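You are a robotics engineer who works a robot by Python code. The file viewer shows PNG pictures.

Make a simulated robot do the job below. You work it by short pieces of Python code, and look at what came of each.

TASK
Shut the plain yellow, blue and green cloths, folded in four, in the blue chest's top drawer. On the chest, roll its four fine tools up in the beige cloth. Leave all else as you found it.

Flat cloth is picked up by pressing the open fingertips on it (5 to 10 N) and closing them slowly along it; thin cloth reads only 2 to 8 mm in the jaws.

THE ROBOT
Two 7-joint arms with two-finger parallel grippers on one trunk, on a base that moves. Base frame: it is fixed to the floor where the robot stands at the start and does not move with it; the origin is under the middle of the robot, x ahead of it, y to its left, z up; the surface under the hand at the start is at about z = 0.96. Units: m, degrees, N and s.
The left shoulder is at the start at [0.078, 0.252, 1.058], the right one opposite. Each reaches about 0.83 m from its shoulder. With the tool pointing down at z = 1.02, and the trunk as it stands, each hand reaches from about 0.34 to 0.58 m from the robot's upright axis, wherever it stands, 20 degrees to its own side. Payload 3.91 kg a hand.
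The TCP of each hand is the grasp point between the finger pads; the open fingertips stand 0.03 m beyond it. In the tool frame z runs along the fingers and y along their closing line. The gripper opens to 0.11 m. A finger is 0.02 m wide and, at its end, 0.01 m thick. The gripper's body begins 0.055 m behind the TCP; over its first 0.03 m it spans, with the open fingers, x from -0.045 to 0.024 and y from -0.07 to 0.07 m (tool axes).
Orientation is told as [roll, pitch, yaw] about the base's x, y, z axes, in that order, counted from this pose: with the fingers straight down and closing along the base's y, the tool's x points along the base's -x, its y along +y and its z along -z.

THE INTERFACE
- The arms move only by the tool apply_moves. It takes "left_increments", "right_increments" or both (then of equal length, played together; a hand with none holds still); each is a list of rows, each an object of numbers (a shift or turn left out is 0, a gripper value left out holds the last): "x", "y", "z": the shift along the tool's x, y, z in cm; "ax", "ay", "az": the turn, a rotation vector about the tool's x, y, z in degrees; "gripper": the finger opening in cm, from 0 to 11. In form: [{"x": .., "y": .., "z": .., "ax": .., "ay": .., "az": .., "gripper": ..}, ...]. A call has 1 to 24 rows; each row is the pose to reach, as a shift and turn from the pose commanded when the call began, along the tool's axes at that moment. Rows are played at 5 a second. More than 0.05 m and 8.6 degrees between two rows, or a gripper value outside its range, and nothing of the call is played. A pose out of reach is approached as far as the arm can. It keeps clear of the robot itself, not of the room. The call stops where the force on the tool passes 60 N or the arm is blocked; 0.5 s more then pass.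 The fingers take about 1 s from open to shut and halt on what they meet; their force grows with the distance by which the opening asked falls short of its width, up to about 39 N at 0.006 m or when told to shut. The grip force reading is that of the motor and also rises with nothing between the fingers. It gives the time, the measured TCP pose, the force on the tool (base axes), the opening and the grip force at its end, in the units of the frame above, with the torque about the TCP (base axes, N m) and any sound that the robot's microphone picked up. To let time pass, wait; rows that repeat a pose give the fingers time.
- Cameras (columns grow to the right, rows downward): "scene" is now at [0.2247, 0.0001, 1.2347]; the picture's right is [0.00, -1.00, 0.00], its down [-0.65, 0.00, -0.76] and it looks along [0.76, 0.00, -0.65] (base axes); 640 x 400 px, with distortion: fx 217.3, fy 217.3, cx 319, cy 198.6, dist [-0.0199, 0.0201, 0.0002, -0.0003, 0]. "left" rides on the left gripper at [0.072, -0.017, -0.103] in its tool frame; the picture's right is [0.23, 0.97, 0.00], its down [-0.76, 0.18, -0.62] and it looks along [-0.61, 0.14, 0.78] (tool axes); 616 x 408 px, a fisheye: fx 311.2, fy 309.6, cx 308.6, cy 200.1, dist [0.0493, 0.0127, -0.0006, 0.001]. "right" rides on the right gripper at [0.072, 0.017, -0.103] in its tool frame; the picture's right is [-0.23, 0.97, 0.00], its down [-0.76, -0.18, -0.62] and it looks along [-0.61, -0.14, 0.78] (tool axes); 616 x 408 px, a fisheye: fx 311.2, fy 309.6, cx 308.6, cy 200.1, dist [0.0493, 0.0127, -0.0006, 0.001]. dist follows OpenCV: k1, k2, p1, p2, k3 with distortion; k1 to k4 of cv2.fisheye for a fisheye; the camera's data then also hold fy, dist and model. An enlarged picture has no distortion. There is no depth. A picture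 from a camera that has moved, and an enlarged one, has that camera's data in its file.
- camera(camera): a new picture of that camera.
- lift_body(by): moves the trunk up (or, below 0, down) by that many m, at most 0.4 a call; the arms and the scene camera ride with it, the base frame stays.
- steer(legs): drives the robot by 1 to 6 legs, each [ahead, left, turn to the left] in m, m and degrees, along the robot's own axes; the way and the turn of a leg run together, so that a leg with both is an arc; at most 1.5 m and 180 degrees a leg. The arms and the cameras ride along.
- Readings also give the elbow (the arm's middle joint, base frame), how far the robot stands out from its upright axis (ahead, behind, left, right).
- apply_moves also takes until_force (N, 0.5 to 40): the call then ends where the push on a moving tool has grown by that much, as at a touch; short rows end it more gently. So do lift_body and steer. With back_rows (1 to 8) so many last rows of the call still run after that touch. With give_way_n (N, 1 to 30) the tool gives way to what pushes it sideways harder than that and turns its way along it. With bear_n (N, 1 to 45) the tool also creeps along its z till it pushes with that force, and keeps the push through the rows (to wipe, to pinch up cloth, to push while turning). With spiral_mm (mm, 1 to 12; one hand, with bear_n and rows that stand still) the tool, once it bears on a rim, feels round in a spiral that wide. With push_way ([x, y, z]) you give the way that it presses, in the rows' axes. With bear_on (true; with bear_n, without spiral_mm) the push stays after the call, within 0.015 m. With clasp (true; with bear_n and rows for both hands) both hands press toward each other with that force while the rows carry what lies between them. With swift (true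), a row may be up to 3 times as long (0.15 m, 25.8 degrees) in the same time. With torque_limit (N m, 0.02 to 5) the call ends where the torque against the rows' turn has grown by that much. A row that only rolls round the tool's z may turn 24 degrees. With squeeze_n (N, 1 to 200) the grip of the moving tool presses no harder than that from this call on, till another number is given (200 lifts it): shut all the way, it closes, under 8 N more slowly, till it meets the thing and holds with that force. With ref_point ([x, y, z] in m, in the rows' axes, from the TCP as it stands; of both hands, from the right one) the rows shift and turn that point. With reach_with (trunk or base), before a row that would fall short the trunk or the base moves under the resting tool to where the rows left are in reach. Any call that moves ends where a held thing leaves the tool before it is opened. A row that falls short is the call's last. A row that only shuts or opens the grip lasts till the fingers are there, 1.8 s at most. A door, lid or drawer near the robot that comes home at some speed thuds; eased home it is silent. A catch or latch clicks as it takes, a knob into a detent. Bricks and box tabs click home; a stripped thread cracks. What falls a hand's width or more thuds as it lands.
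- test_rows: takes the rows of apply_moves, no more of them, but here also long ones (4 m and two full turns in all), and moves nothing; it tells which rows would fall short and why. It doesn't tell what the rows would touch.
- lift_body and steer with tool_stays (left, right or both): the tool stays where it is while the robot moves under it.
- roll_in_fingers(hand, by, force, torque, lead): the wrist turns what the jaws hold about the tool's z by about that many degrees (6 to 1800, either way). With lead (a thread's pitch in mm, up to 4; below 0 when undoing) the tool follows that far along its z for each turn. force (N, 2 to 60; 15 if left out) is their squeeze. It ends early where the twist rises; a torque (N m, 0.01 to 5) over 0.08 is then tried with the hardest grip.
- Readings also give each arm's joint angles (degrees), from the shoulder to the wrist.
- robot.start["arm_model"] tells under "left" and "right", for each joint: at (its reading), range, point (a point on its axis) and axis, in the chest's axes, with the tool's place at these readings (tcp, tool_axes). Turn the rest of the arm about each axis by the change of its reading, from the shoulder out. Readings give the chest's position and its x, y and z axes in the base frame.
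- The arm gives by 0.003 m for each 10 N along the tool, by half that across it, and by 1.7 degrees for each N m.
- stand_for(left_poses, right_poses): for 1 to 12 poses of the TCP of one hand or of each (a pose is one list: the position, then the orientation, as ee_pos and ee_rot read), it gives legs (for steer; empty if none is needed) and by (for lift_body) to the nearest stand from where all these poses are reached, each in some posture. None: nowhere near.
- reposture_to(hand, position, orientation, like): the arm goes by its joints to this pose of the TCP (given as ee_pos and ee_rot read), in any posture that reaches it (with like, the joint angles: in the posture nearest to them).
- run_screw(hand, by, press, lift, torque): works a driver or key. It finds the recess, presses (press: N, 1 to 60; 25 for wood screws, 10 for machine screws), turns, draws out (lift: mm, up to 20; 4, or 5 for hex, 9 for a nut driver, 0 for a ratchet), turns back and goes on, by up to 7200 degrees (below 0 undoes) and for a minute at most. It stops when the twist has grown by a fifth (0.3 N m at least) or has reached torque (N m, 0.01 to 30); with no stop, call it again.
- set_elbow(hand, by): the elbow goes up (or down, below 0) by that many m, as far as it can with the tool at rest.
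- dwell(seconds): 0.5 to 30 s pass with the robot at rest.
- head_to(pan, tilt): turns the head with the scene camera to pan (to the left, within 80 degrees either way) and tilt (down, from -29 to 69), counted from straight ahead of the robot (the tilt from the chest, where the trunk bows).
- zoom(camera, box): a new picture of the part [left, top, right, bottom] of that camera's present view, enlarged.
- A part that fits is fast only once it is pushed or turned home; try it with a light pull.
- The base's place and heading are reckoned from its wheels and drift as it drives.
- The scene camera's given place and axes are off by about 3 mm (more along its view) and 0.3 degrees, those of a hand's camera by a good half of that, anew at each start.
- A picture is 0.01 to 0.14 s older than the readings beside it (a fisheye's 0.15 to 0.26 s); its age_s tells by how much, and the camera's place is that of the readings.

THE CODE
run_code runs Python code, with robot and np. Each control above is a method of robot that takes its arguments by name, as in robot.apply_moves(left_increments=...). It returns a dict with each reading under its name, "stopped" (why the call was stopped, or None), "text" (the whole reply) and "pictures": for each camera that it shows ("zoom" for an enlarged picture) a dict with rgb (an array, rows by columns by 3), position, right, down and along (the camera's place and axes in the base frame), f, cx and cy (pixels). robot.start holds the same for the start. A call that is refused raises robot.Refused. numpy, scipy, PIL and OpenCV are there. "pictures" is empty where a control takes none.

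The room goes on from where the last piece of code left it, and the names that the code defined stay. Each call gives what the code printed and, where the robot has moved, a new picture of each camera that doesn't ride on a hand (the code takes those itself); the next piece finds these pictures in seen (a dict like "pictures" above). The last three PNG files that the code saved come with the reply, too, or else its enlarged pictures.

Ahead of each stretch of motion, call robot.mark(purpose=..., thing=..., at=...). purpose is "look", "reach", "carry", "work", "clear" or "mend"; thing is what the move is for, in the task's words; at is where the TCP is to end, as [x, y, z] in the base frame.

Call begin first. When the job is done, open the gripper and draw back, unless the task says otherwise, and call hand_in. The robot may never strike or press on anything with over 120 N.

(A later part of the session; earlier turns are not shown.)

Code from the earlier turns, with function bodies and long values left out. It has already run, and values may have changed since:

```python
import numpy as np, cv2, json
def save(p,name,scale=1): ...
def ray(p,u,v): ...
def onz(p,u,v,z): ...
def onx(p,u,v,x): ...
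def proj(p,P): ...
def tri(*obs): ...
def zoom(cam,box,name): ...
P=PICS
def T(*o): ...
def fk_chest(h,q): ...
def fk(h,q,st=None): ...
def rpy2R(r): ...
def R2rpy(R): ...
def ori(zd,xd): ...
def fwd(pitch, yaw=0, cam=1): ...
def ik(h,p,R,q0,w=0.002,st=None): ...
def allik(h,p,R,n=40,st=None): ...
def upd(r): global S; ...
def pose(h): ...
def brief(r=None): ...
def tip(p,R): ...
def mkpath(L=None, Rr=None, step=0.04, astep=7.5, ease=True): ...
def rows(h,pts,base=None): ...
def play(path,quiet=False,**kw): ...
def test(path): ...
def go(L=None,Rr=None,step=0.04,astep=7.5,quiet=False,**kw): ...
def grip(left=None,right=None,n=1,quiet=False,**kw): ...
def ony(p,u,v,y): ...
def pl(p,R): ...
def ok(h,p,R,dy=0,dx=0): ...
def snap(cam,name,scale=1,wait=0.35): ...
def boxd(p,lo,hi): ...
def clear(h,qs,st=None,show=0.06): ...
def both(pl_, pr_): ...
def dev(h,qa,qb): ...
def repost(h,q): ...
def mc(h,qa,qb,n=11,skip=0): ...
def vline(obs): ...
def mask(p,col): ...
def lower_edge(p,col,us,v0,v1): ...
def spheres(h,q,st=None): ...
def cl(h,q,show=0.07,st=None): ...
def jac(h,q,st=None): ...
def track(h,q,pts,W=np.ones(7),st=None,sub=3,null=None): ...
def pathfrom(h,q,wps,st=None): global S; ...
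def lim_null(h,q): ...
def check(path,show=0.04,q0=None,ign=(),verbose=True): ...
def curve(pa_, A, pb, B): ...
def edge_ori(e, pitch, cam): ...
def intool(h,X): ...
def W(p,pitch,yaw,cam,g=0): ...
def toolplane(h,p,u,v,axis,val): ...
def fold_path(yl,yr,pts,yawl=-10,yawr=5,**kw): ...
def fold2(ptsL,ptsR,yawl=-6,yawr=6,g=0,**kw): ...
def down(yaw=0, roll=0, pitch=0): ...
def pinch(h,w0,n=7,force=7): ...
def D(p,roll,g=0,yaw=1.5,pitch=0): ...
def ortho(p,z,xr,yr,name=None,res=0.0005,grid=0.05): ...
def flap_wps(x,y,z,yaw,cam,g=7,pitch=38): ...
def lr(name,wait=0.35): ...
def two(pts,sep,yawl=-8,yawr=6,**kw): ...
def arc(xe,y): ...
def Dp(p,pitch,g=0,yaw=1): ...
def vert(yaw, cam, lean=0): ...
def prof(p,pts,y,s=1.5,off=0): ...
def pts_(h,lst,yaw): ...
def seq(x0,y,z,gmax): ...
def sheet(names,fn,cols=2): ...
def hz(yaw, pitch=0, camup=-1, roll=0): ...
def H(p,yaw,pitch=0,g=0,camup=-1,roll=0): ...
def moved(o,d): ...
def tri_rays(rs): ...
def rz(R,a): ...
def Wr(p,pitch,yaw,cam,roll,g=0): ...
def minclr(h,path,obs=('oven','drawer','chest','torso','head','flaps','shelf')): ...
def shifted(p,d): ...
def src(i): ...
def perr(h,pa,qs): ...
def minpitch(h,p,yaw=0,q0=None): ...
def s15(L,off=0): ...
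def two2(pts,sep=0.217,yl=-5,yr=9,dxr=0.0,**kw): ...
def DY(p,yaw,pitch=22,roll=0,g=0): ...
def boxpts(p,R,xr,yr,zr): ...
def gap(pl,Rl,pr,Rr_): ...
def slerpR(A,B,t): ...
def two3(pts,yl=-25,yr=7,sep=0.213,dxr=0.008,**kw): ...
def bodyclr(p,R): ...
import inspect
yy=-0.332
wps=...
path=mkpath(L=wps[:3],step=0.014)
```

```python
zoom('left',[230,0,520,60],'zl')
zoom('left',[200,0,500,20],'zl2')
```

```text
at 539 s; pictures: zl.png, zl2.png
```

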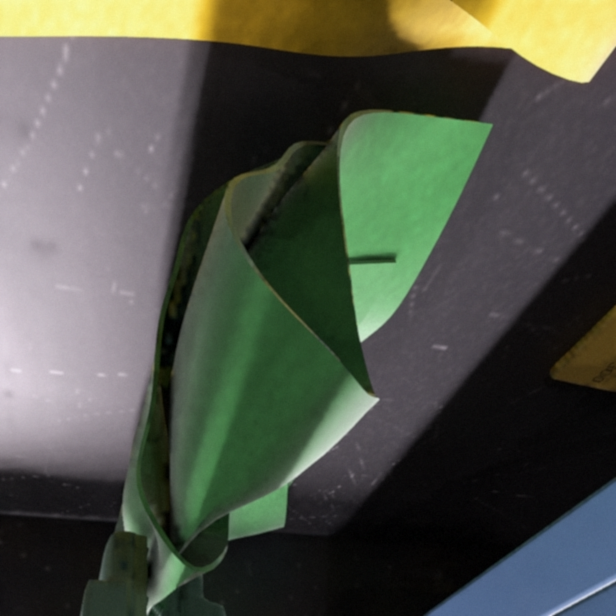

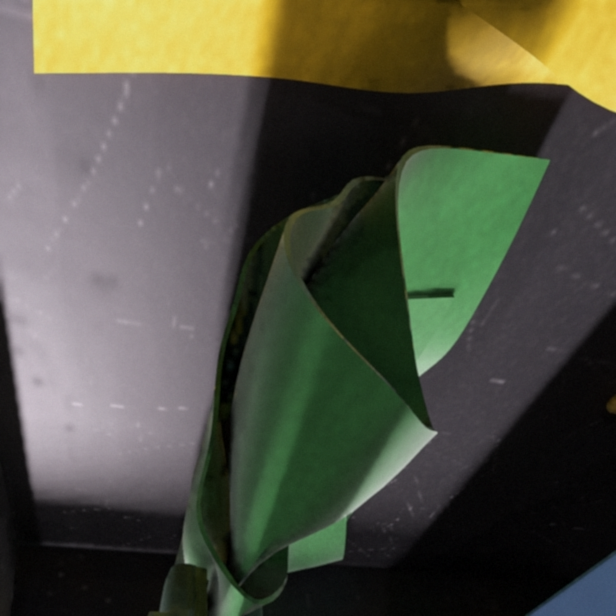

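```python
robot.mark(purpose='carry',thing='green cloth',at=[0.216,-0.32,0.908])
path=mkpath(L=wps[3:],step=0.012)
play(path,until_force=8)
lr('a2')
zoom('left',[230,0,520,60],'zl')
zoom('left',[170,0,470,230],'zl2')
```

```text
t 541.5 stopped: None base [0.0012, -0.0698, -0.0] chest [-0.0143, -0.0711, 1.2603] out [0.65, 0.28, 0.32, 0.43]
  L [ 0.2156 -0.3201  0.9081] tip [ 0.2129 -0.3325  0.8809] z [-0.09 -0.41 -0.91] x [-0.06  0.91 -0.41] w 0.0031 gf 39.2 F [0.2, -0.7, -0.2]
     q [60.3, -14.9, -90.4, 85.4, 54.7, -70.9, 10.5] elb [0.2551, 0.066, 1.066]
  R [ 0.6167 -0.2433  1.4997] tip [ 0.6448 -0.2447  1.4894] z [ 0.94 -0.05 -0.34] x [-0.05 -1.    0.  ] w 0.0409 gf 0.1 F [1.3, -1.4, -2.6]
     q [111.3, 20.4, -52.2, 77.0, 36.1, -87.9, -48.7] elb [0.3129, -0.417, 1.35]
  ! left joints allow a turn about the tool's z of: [130.0, 0.0]
  ! stops so far: 1
at 542 s; pictures: scene, lra2.png, zl.png, zl2.png
```

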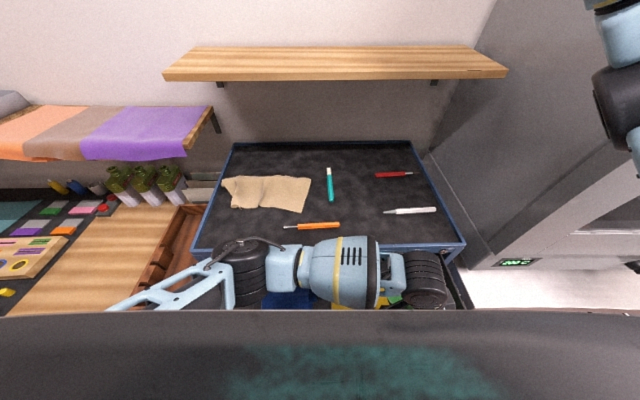

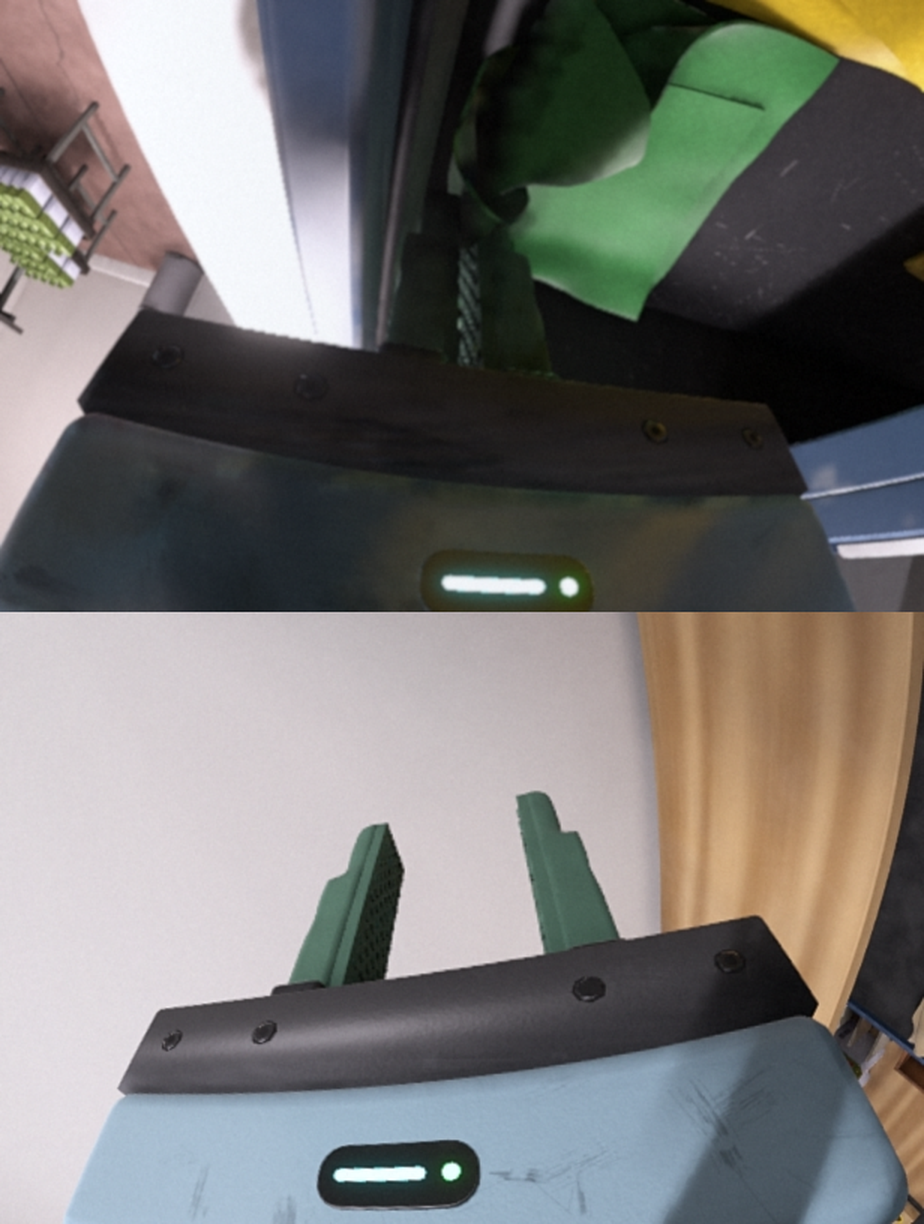

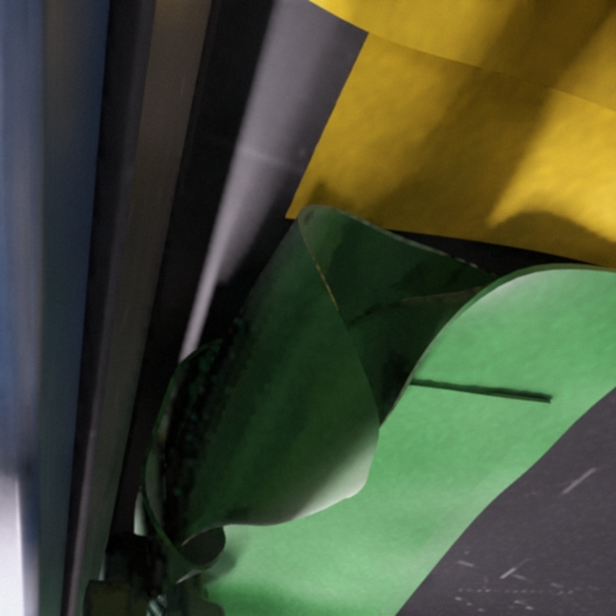

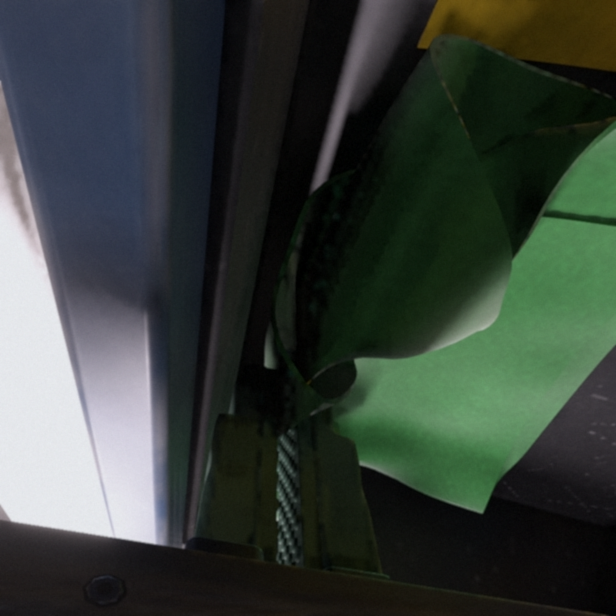

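```python
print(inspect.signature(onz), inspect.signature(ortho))
pl=P['la2']
for uv in [(838,60),(640,320),(535,280),(740,22),(765,105),(672,86)]:
    print(uv, np.round(onz(pl,uv[0]/1.5,uv[1]/1.5,0.853),3))
zoom('left',[250,0,616,240],'zl')
from PIL import Image
im=np.array(Image.open('zl.png')).astype(float)
Image.fromarray(np.clip(255*(im/255)**0.55,0,255).astype(np.uint8)).resize((1100,1100)).save('zlb.png')
```

```text
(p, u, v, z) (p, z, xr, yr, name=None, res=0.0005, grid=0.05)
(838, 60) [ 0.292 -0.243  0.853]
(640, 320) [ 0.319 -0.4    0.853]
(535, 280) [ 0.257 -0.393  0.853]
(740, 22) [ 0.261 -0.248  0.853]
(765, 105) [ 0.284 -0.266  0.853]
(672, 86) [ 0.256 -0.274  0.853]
at 542 s; pictures: zl.png, zlb.png
```

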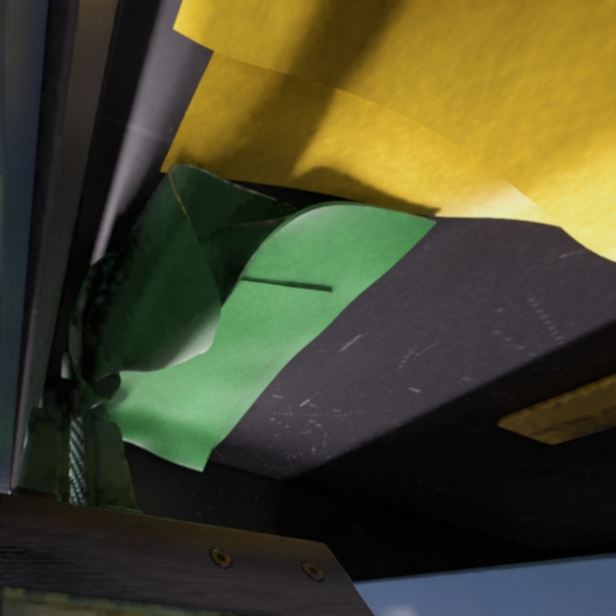

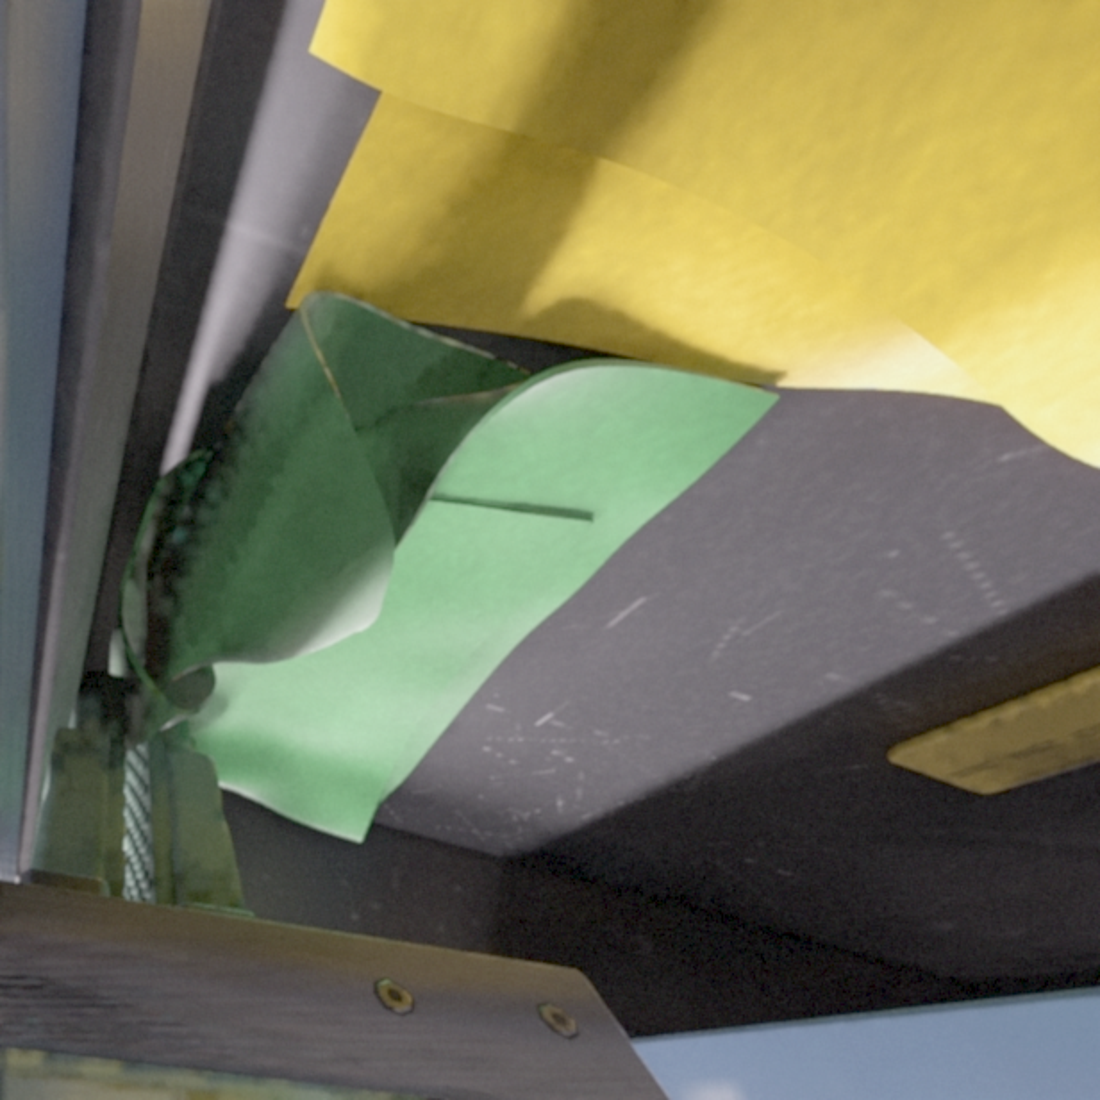

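```python
print(pl['position'])
for uv in [(645,150),(575,0)]:
    for z in [0.86,0.875,0.89,0.905,0.92]:
        print(uv,z,np.round(onz(pl,uv[0]/1.5,uv[1]/1.5,z),3))
for x,z,pt,ro in [(0.222,0.872,24,6),(0.225,0.868,24,8),(0.23,0.865,20,8),(0.23,0.865,15,6),(0.23,0.865,10,4),(0.23,0.865,0,4),(0.235,0.862,10,6)]:
    w=DY([x,yy,z],-89,pt,ro); print(x,z,pt,ro,bodyclr(w[0],w[1]))
```

```text
[ 0.2034 -0.2115  0.9732]
(645, 150) 0.86 [ 0.258 -0.295  0.86 ]
(645, 150) 0.875 [ 0.25  -0.284  0.875]
(645, 150) 0.89 [ 0.243 -0.273  0.89 ]
(645, 150) 0.905 [ 0.236 -0.262  0.905]
(645, 150) 0.92 [ 0.229 -0.251  0.92 ]
(575, 0) 0.86 [ 0.219 -0.259  0.86 ]
(575, 0) 0.875 [ 0.217 -0.253  0.875]
(575, 0) 0.89 [ 0.215 -0.246  0.89 ]
(575, 0) 0.905 [ 0.213 -0.24   0.905]
(575, 0) 0.92 [ 0.211 -0.234  0.92 ]
0.222 0.872 24 6 {'front': 0.009, 'rwall': 0.061, 'chest': 0.059}
0.225 0.868 24 8 {'front': 0.007, 'rwall': 0.058, 'chest': 0.051}
0.23 0.865 20 8 {'front': 0.008, 'rwall': 0.05, 'chest': 0.046}
0.23 0.865 15 6 {'front': 0.01, 'rwall': 0.043, 'chest': 0.05}
0.23 0.865 10 4 {'front': 0.013, 'rwall': 0.037, 'chest': 0.054}
0.23 0.865 0 4 {'front': 0.018, 'rwall': 0.021, 'chest': 0.053}
0.235 0.862 10 6 {'front': 0.013, 'rwall': 0.034, 'chest': 0.044}
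at 542 s; pictures: none, as the robot has not moved
```

```python
w=DY([0.222,yy,0.871],-89,18,5); print(bodyclr(w[0],w[1]))
robot.mark(purpose='carry',thing='green cloth',at=list(w[0]))
path=mkpath(L=[w],step=0.008)
play(path,until_force=6,quiet=True)
robot.mark(purpose='clear',thing='green cloth',at=[0.245,-0.31,0.98])
grip(left=1.8,quiet=True)
w2=[DY([0.218,-0.326,0.90],-89,18,5,g=1.8),DY([0.235,-0.32,0.95],-89,18,2,g=1.8)]
path=mkpath(L=w2,step=0.025)
play(path)
lr('a3')
zoom('left',[200,0,560,200],'zl')
im=np.array(Image.open('zl.png')).astype(float)
Image.fromarray(np.clip(255*(im/255)**0.6,0,255).astype(np.uint8)).resize((1000,1000)).save('zlb.png')
```

```text
{'front': 0.013, 'rwall': 0.052, 'chest': 0.061}
t 543.0 stopped: None base [0.0012, -0.0698, -0.0] chest [-0.0138, -0.0713, 1.2603] out [0.66, 0.28, 0.32, 0.43]
  L [ 0.217  -0.3201  0.9078] tip [ 0.2144 -0.3323  0.8805] z [-0.09 -0.41 -0.91] x [-0.06  0.91 -0.4 ] w 0.018 gf 0.0 F [2.8, -0.8, -1.7]
     q [60.4, -15.2, -90.4, 85.0, 54.8, -71.4, 10.5] elb [0.255, 0.065, 1.067]
  R [ 0.6172 -0.2436  1.4996] tip [ 0.6453 -0.245   1.4892] z [ 0.94 -0.05 -0.35] x [-0.05 -1.   -0.  ] w 0.0409 gf 0.1 F [1.4, -1.4, -2.0]
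     q [111.3, 20.4, -52.2, 77.0, 36.1, -87.9, -48.7] elb [0.313, -0.417, 1.35]
  ! left hand out of reach, approached as far as the arm can: row 1 (row 1: the arm would meet the robot's body; short by 0.013 m and 4.0 degrees)
  ! left joints allow a turn about the tool's z of: [120.0, 0.0]
  ! stops so far: 1
at 543 s; pictures: scene, lra3.png, zl.png, zlb.png
```

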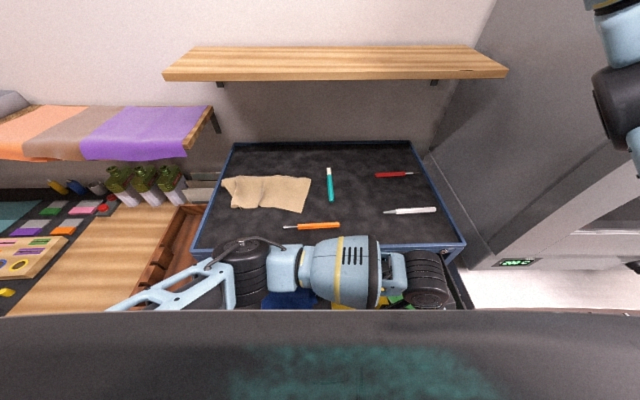

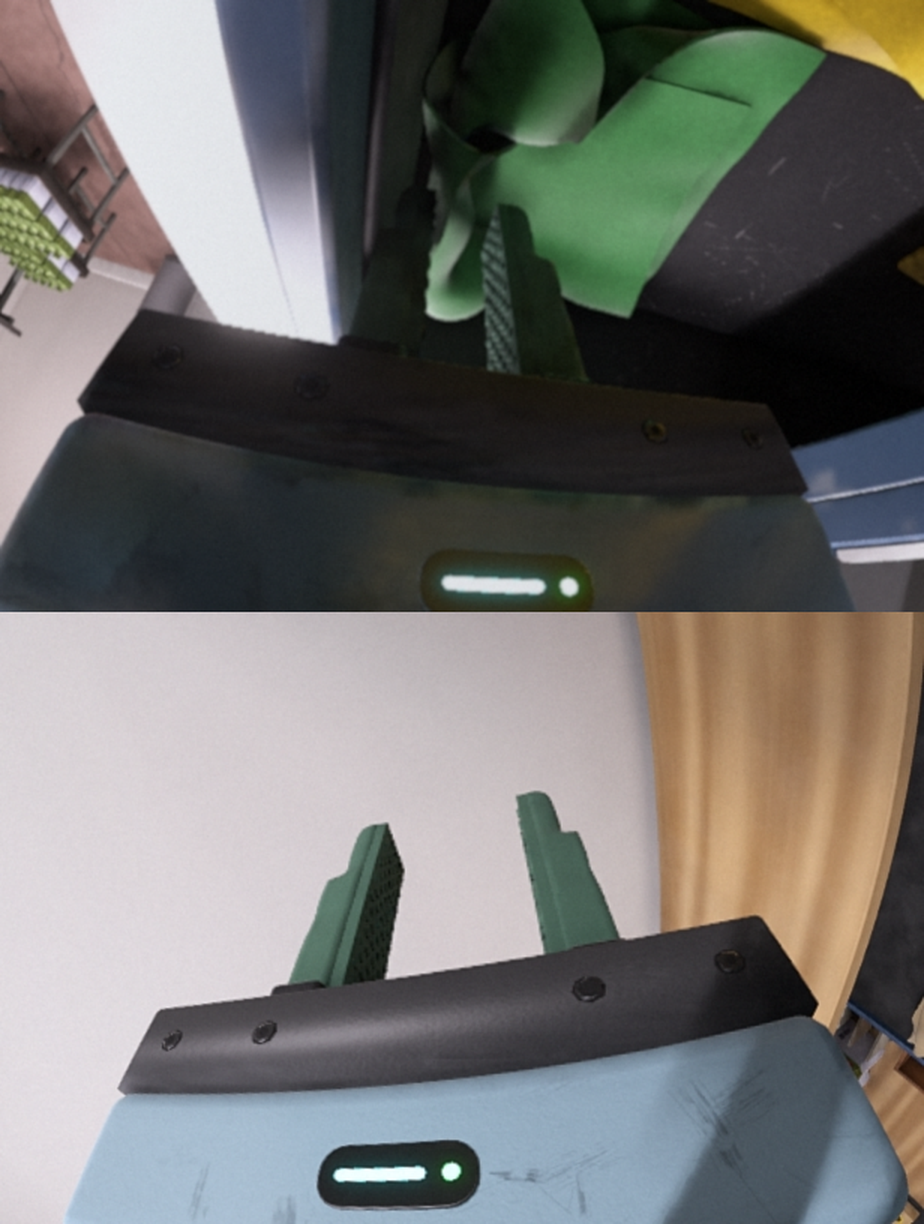

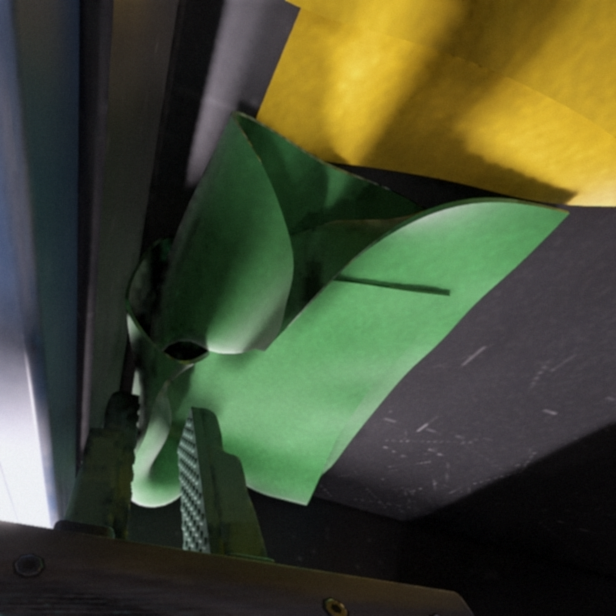

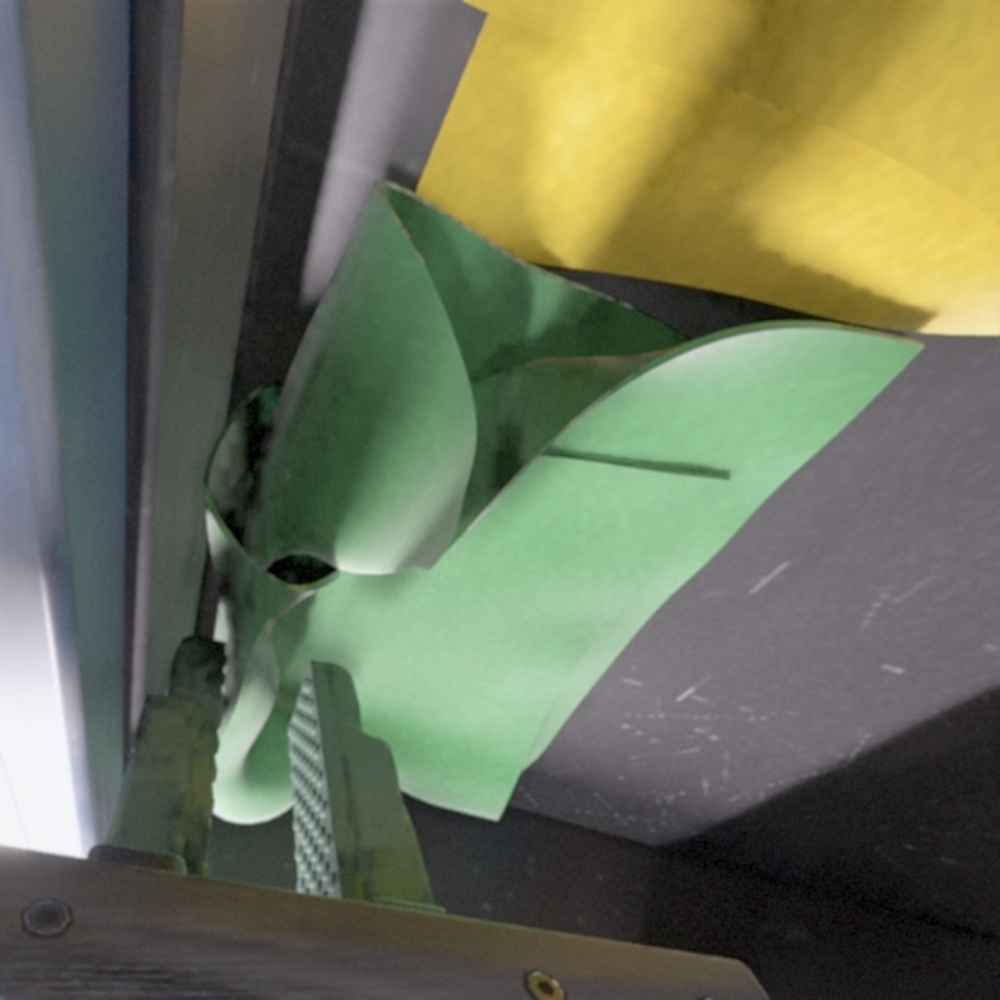

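```python
for w2 in [[DY([0.216,-0.324,0.90],-89,24,6,g=1.8),DY([0.24,-0.315,0.95],-89,24,0,g=1.8)],
           [DY([0.22,-0.326,0.905],-89,25,4,g=1.8),DY([0.25,-0.315,0.96],-89,25,0,g=1.8)]]:
    path=mkpath(L=w2,step=0.025); check(path); test(path)
```

```text
left 5 rows; end q [ 68. -13. -86.  94.  55. -79.  14.] elbow [0.282 0.076 1.101] err 0.0 min|j6| 73.0 max j4 94.0 {'drawer': (0.019, 'body', 0)}
5 rows: every row is in reach
left 5 rows; end q [ 69. -12. -85.  94.  56. -78.  13.] elbow [0.286 0.08  1.105] err 0.0 min|j6| 72.0 max j4 94.0 {'drawer': (0.021, 'body', 0)}
5 rows: every row is in reach
at 543 s; pictures: scene
```

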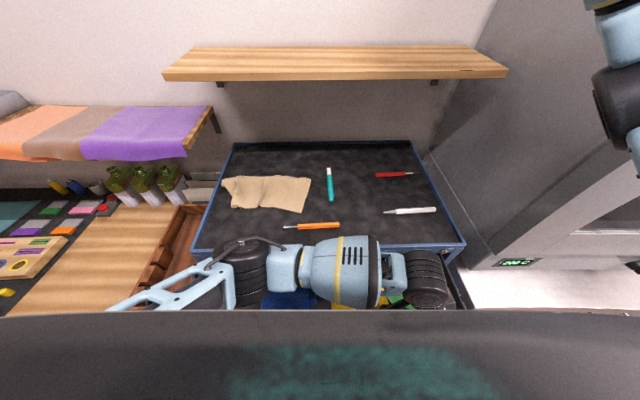

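```python
robot.mark(purpose='clear',thing='green cloth',at=[0.24,-0.303,0.975])
w2=[DY([0.216,-0.324,0.90],-89,24,6,g=1.8),DY([0.24,-0.315,0.95],-89,24,0,g=1.8)]
path=mkpath(L=w2,step=0.025)
play(path)
lr('a4')
zoom('left',[180,0,480,240],'zl')
im=np.array(Image.open('zl.png')).astype(float)
Image.fromarray(np.clip(255*(im/255)**0.6,0,255).astype(np.uint8)).resize((1000,1000)).save('zlb.png')
```

```text
t 544.5 stopped: None base [0.0012, -0.0698, -0.0] chest [-0.0142, -0.0712, 1.2603] out [0.65, 0.28, 0.32, 0.43]
  L [ 0.2388 -0.303   0.978 ] tip [ 0.2389 -0.3151  0.9505] z [ 0.   -0.4  -0.92] x [-0.02  0.92 -0.4 ] w 0.0183 gf 0.1 F [0.2, -0.7, 0.0]
     q [67.5, -13.4, -85.6, 94.0, 55.3, -79.4, 13.9] elb [0.2812, 0.075, 1.1]
  R [ 0.6168 -0.2435  1.4997] tip [ 0.6449 -0.2449  1.4894] z [ 0.94 -0.05 -0.34] x [-0.05 -1.    0.  ] w 0.0409 gf 0.0 F [1.4, -1.5, -2.1]
     q [111.3, 20.4, -52.2, 77.0, 36.1, -87.9, -48.7] elb [0.313, -0.417, 1.35]
  ! left joints allow a turn about the tool's z of: [200.0, -50.0]
  ! stops so far: 1
at 544 s; pictures: scene, lra4.png, zl.png, zlb.png
```

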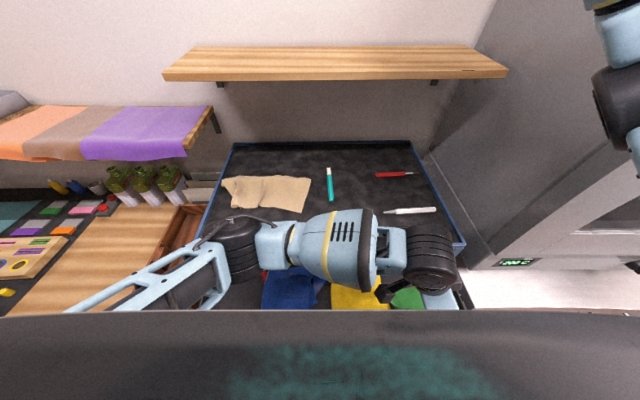

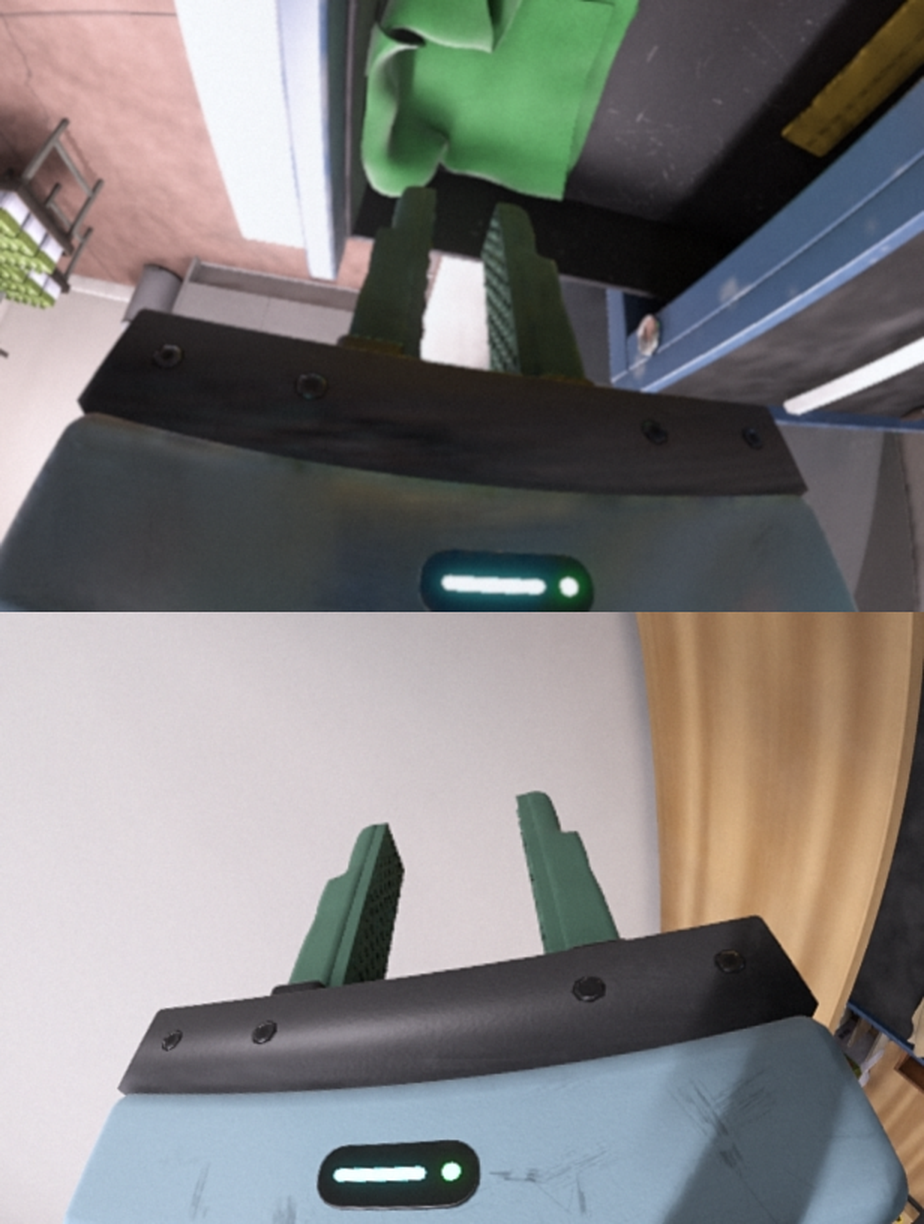

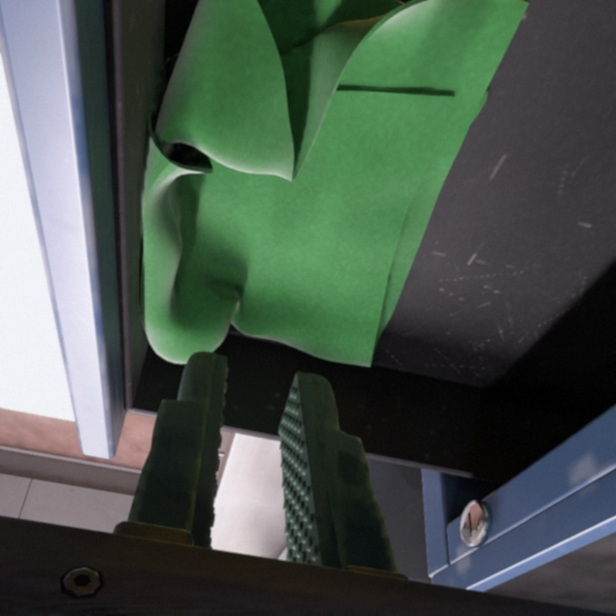

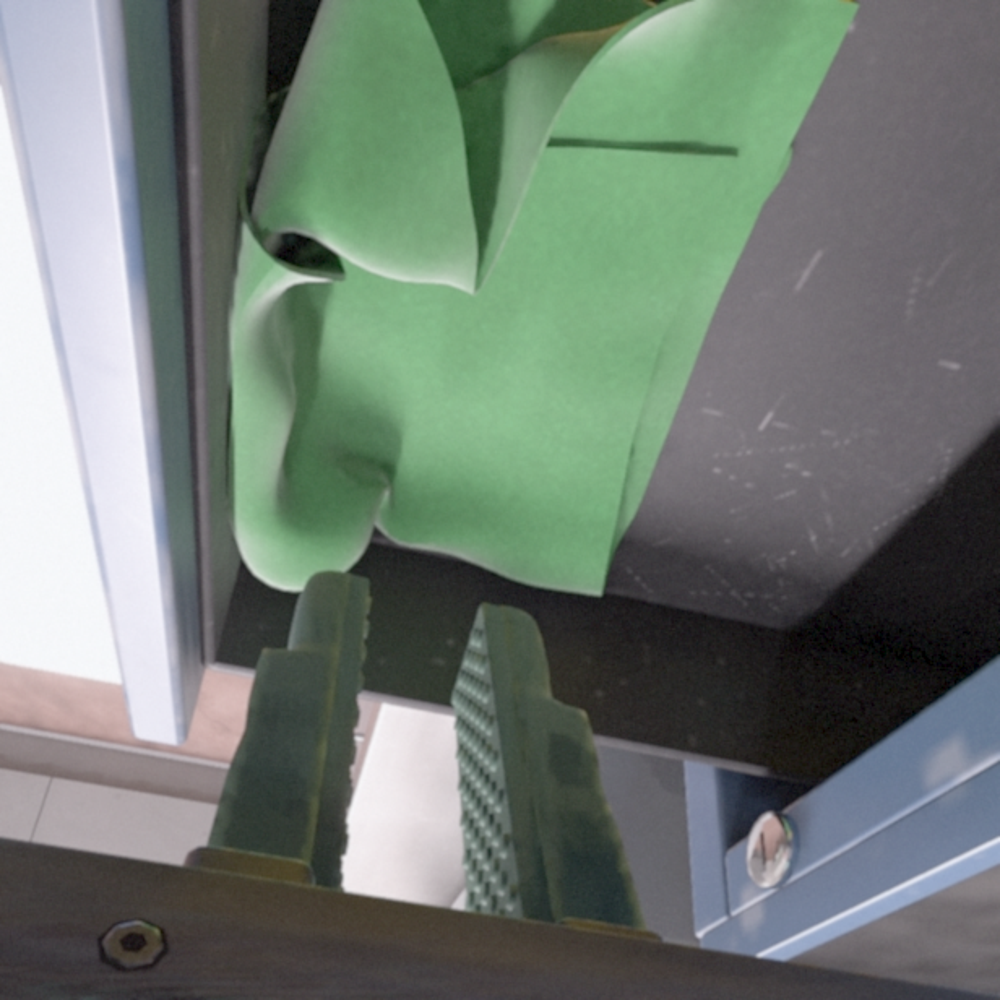

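```python
zoom('left',[200,0,500,40],'zl')
im=np.array(Image.open('zl.png')).astype(float)
Image.fromarray(np.clip(255*(im/255)**0.6,0,255).astype(np.uint8)).resize((1000,1000)).save('zlb.png')
print(P['zl']['position'])
ortho(P['zl'],0.856,(0.17,0.37),(-0.43,-0.19),'og',res=0.00025,grid=0.02)
```

```text
[ 0.2197 -0.1956  1.0431]
at 544 s; pictures: zl.png, zlb.png, og.png
```

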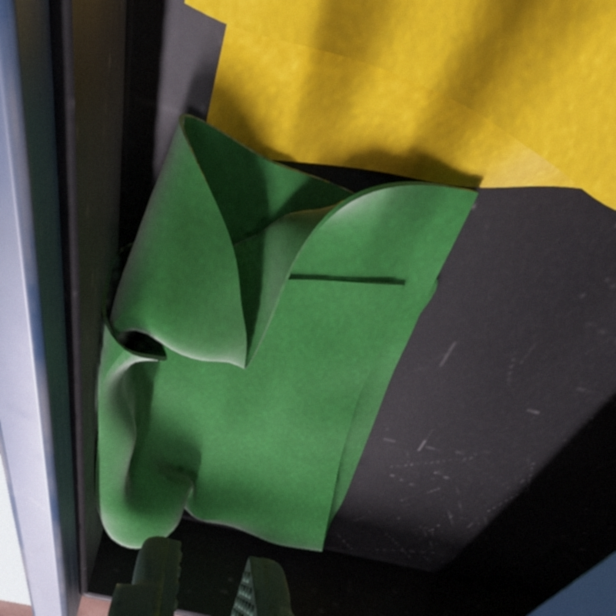

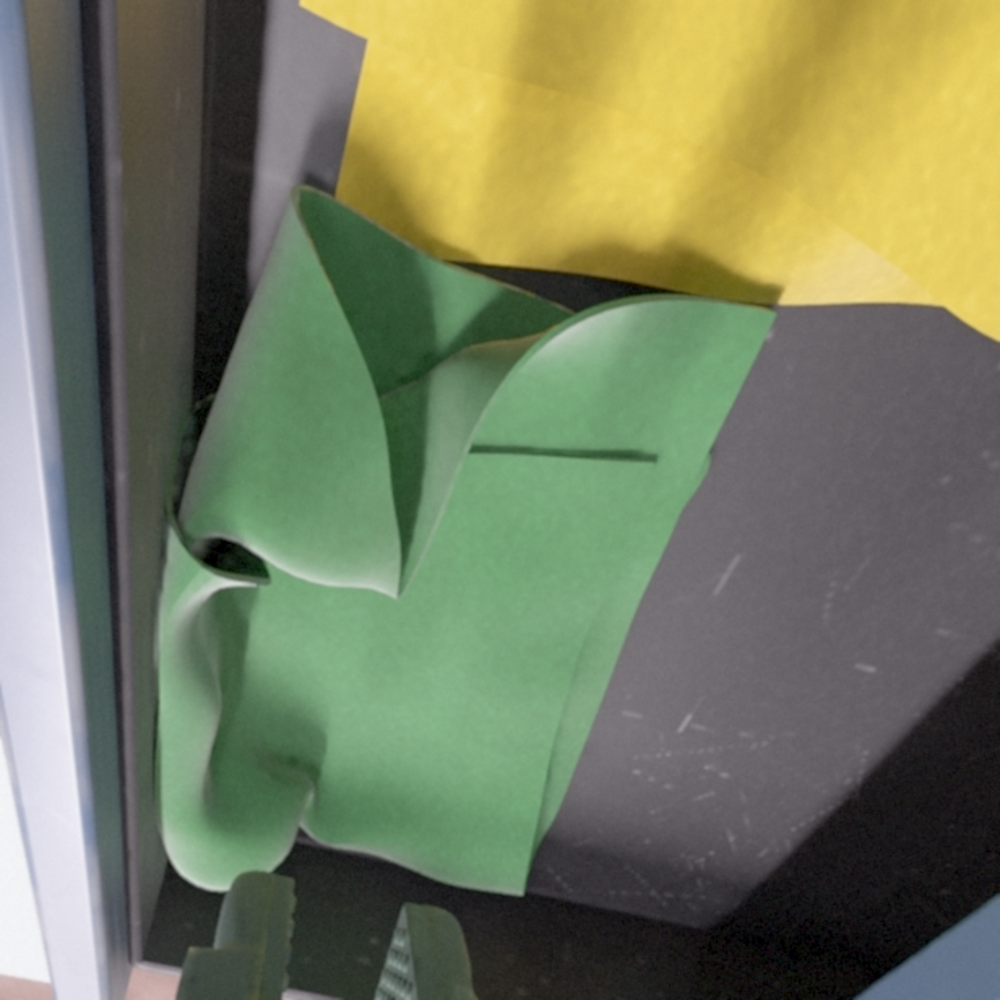

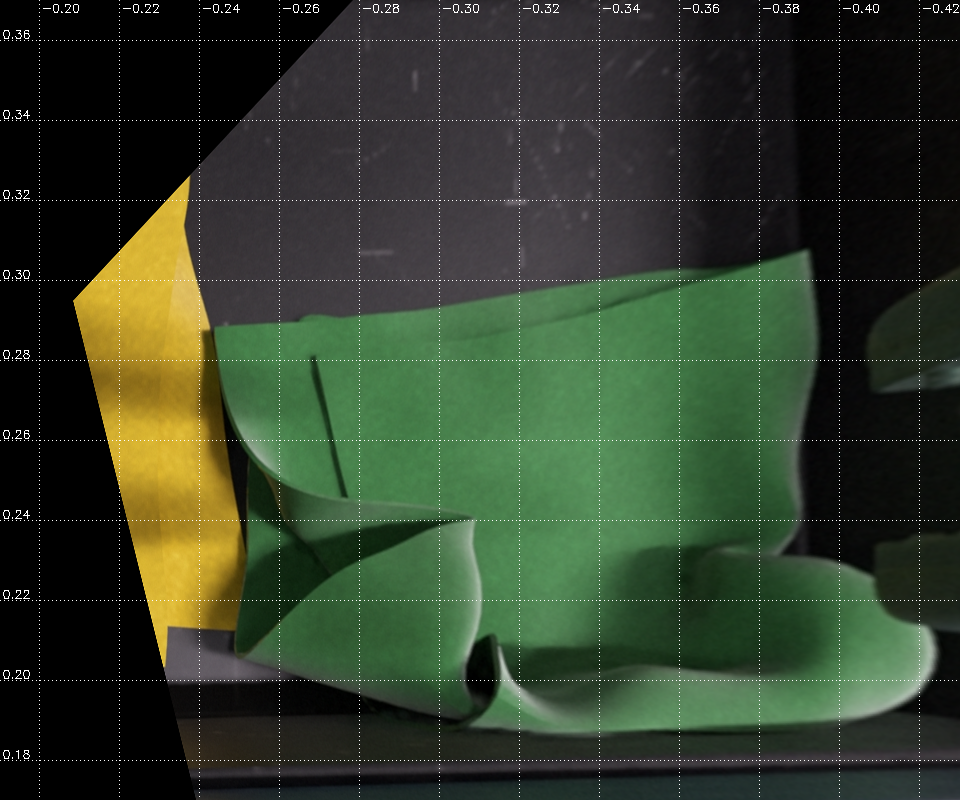

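```python
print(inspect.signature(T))
def t2(a,b):
    return T((P['la3'],a[0],a[1],1.5),(P['la4'],b[0],b[1],1.5))
for n,a,b in [('inner crest',(583,143),(492,51)),('outer crest left',(513,148),(427,45)),('right hem corner',(632,317),(563,198)),('outer corner',(752,104),(613,3)),('right loop',(447,320),(392,196))]:
    print(n,t2(a,b))
zoom('scene',[370,270,450,320],'zs')
```

```text
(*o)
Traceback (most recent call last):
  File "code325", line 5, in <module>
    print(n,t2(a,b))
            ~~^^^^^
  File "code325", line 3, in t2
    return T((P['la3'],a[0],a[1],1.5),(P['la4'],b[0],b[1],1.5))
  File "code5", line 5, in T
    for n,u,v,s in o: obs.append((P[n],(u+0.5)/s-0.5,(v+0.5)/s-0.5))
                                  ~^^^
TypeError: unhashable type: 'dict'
at 544 s; pictures: none, as the robot has not moved
```

```python
def t2(a,b):
    return T(('la3',a[0],a[1],1.5),('la4',b[0],b[1],1.5))
for n,a,b in [('inner crest',(583,143),(492,51)),('outer crest left',(513,148),(427,45)),('right hem corner',(632,317),(563,198)),('outer corner',(752,104),(613,3)),('right loop',(447,320),(392,196))]:
    print(n,t2(a,b))
zoom('scene',[370,270,450,320],'zs')
```

```text
inner crest (array([ 0.2415, -0.3065,  0.8547]), [0.0019, 0.0019])
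outer crest left (array([ 0.2154, -0.29  ,  0.8881]), [0.003, 0.003])
right hem corner (array([ 0.3039, -0.3807,  0.8643]), [0.0006, 0.0006])
outer corner (array([ 0.2813, -0.2683,  0.8535]), [0.0008, 0.0008])
right loop (array([ 0.215 , -0.3645,  0.9014]), [0.0044, 0.0044])
at 544 s; pictures: zs.png
```

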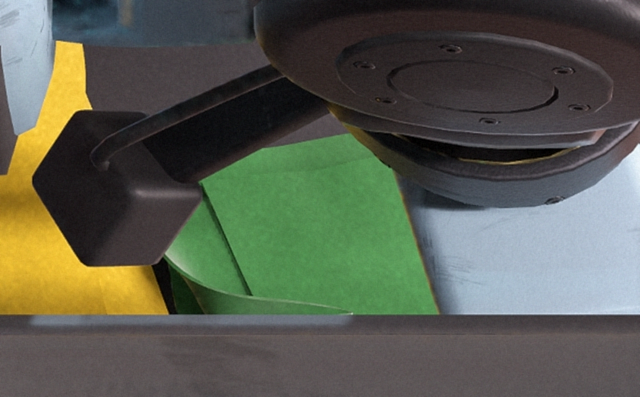

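```python
y2=-0.333
pre=DY([0.2235,y2+0.012,0.905],-89,24,12,g=2.6)
dn=DY([0.219,y2,0.866],-89,24,12,g=2.6)
for w in (pre,dn): print(bodyclr(w[0],w[1]))
path=mkpath(L=[pre,dn,DY([0.225,y2,0.868],-89,24,10,g=2.6),DY([0.262,y2,0.868],-89,24,3,g=2.6)],step=0.015); check(path); test(path)
w=DY([0.262,y2,0.868],-89,24,3);print(bodyclr(w[0],w[1]))
```

```text
{'front': 0.046, 'rwall': 0.084, 'chest': 0.051}
{'front': 0.007, 'rwall': 0.054, 'chest': 0.048}
left 10 rows; end q [ 62. -15. -89.  78.  55. -68.   4.] elbow [0.259 0.065 1.073] err 0.0 min|j6| 68.0 max j4 93.0 {'chest': (0.002, 'body', 9), 'drawer': (-0.009, 'body', 6)}
10 rows: every row is in reach
{'front': 0.006, 'rwall': 0.06, 'chest': 0.024}
at 544 s; pictures: scene
```

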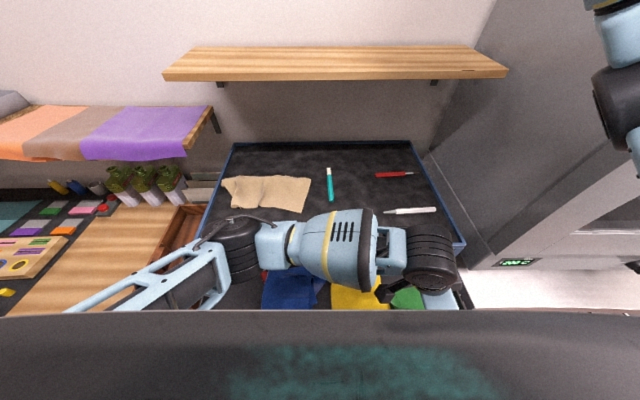

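```python
for pt in (18,14):
    pre=DY([0.2235,y2+0.010,0.905],-89,pt,12,g=2.6)
    dn=DY([0.219,y2,0.867],-89,pt,12,g=2.6)
    e=DY([0.26,y2,0.868],-89,pt,3,g=2.6)
    for w in (pre,dn,e): print(bodyclr(w[0],w[1]))
    path=mkpath(L=[pre,dn,e],step=0.015); check(path); test(path)
```

```text
{'front': 0.052, 'rwall': 0.074, 'chest': 0.051}
{'front': 0.014, 'rwall': 0.045, 'chest': 0.048}
{'front': 0.01, 'rwall': 0.051, 'chest': 0.026}
left 10 rows; end q [ 64. -19. -90.  74.  58. -73.   4.] elbow [0.258 0.044 1.086] err 0.0 min|j6| 73.0 max j4 92.0 {'chest': (0.004, 'body', 9), 'drawer': (-0.007, 'body', 6)}
10 rows: left hand would fall short: row 5, 6, 7, 8, 9, 10 (row 5: the arm would meet the robot's body; short by 0.017 m and 0.0 degrees; no clear posture reaches the last pose from here; it does with the base -0.071 m ahead and -0.071 to the left; it does with the tool turned by [-10.0, -10.0, 4.0] degrees about the base axes; with reach_with the robot looks for a place from which the rows are in reach)
{'front': 0.055, 'rwall': 0.069, 'chest': 0.051}
{'front': 0.017, 'rwall': 0.038, 'chest': 0.048}
{'front': 0.014, 'rwall': 0.045, 'chest': 0.026}
left 10 rows; end q [ 65. -21. -91.  70.  60. -76.   3.] elbow [0.257 0.034 1.094] err 0.011 min|j6| 76.0 max j4 92.0 {'chest': (-0.003, 'body', 9), 'drawer': (-0.01, 'body', 6)}
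10 rows: left hand would fall short: row 3, 4, 5, 6, 7, 8, 9, 10 (row 3: the arm would meet the robot's body; short by 0.011 m and 4.0 degrees; no clear posture reaches the last pose from here; it does with the base -0.071 m ahead and -0.071 to the left; it does with the tool turned by [-15.0, 0.0, 1.0] degrees about the base axes; with reach_with the robot looks for a place from which the rows are in reach)
at 544 s; pictures: scene
```

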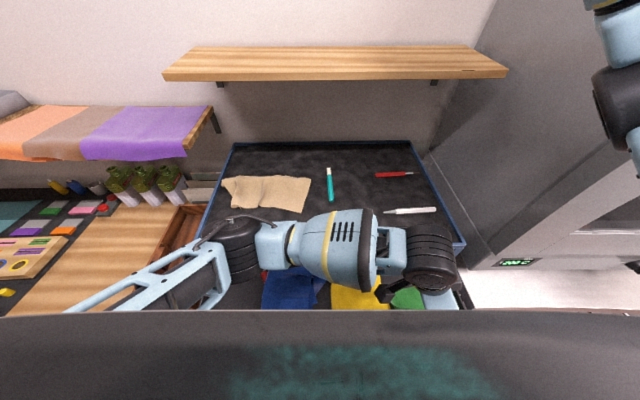

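```python
y2=-0.327; pt=22
pre=DY([0.2235,y2+0.012,0.902],-89,pt,14,g=2.6)
dn=DY([0.219,y2,0.868],-89,pt,14,g=2.6)
e=DY([0.259,y2,0.870],-89,pt,4,g=2.6)
for w in (pre,dn,e): print(bodyclr(w[0],w[1]))
path=mkpath(L=[pre,dn,e],step=0.015); check(path); r=test(path)
robot.mark(purpose='mend',thing='green cloth',at=list(pre[0]))
play(mkpath(L=[pre],step=0.02))
lr('a5')
zoom('left',[180,0,480,240],'zl')
im=np.array(Image.open('zl.png')).astype(float)
Image.fromarray(np.clip(255*(im/255)**0.6,0,255).astype(np.uint8)).resize((1000,1000)).save('zlb.png')
```

```text
{'front': 0.046, 'rwall': 0.082, 'chest': 0.048}
{'front': 0.012, 'rwall': 0.056, 'chest': 0.044}
{'front': 0.01, 'rwall': 0.062, 'chest': 0.026}
left 10 rows; end q [ 62. -15. -89.  78.  57. -71.   4.] elbow [0.261 0.064 1.076] err 0.0 min|j6| 71.0 max j4 93.0 {'chest': (0.003, 'body', 9), 'drawer': (-0.011, 'body', 6)}
10 rows: every row is in reach
t 545.8 stopped: None base [0.0012, -0.0698, -0.0] chest [-0.0142, -0.0711, 1.2603] out [0.65, 0.28, 0.32, 0.43]
  L [ 0.2305 -0.3035  0.9293] tip [ 0.224  -0.315   0.9024] z [-0.22 -0.38 -0.9 ] x [-0.11  0.92 -0.37] w 0.0264 gf 0.1 F [0.3, -0.3, -0.4]
     q [61.0, -13.1, -84.3, 84.3, 64.5, -75.7, 5.9] elb [0.262, 0.076, 1.0701]
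  R [ 0.6166 -0.2433  1.5001] tip [ 0.6447 -0.2447  1.4898] z [ 0.94 -0.05 -0.34] x [-0.05 -1.    0.  ] w 0.0409 gf 0.0 F [1.6, -1.4, -2.0]
     q [111.4, 20.4, -52.2, 77.0, 36.1, -87.9, -48.8] elb [0.313, -0.4172, 1.3511]
  ! left joints allow a turn about the tool's z of: [180.0, -50.0]
  ! stops so far: 1
at 546 s; pictures: scene, lra5.png, zl.png, zlb.png
```

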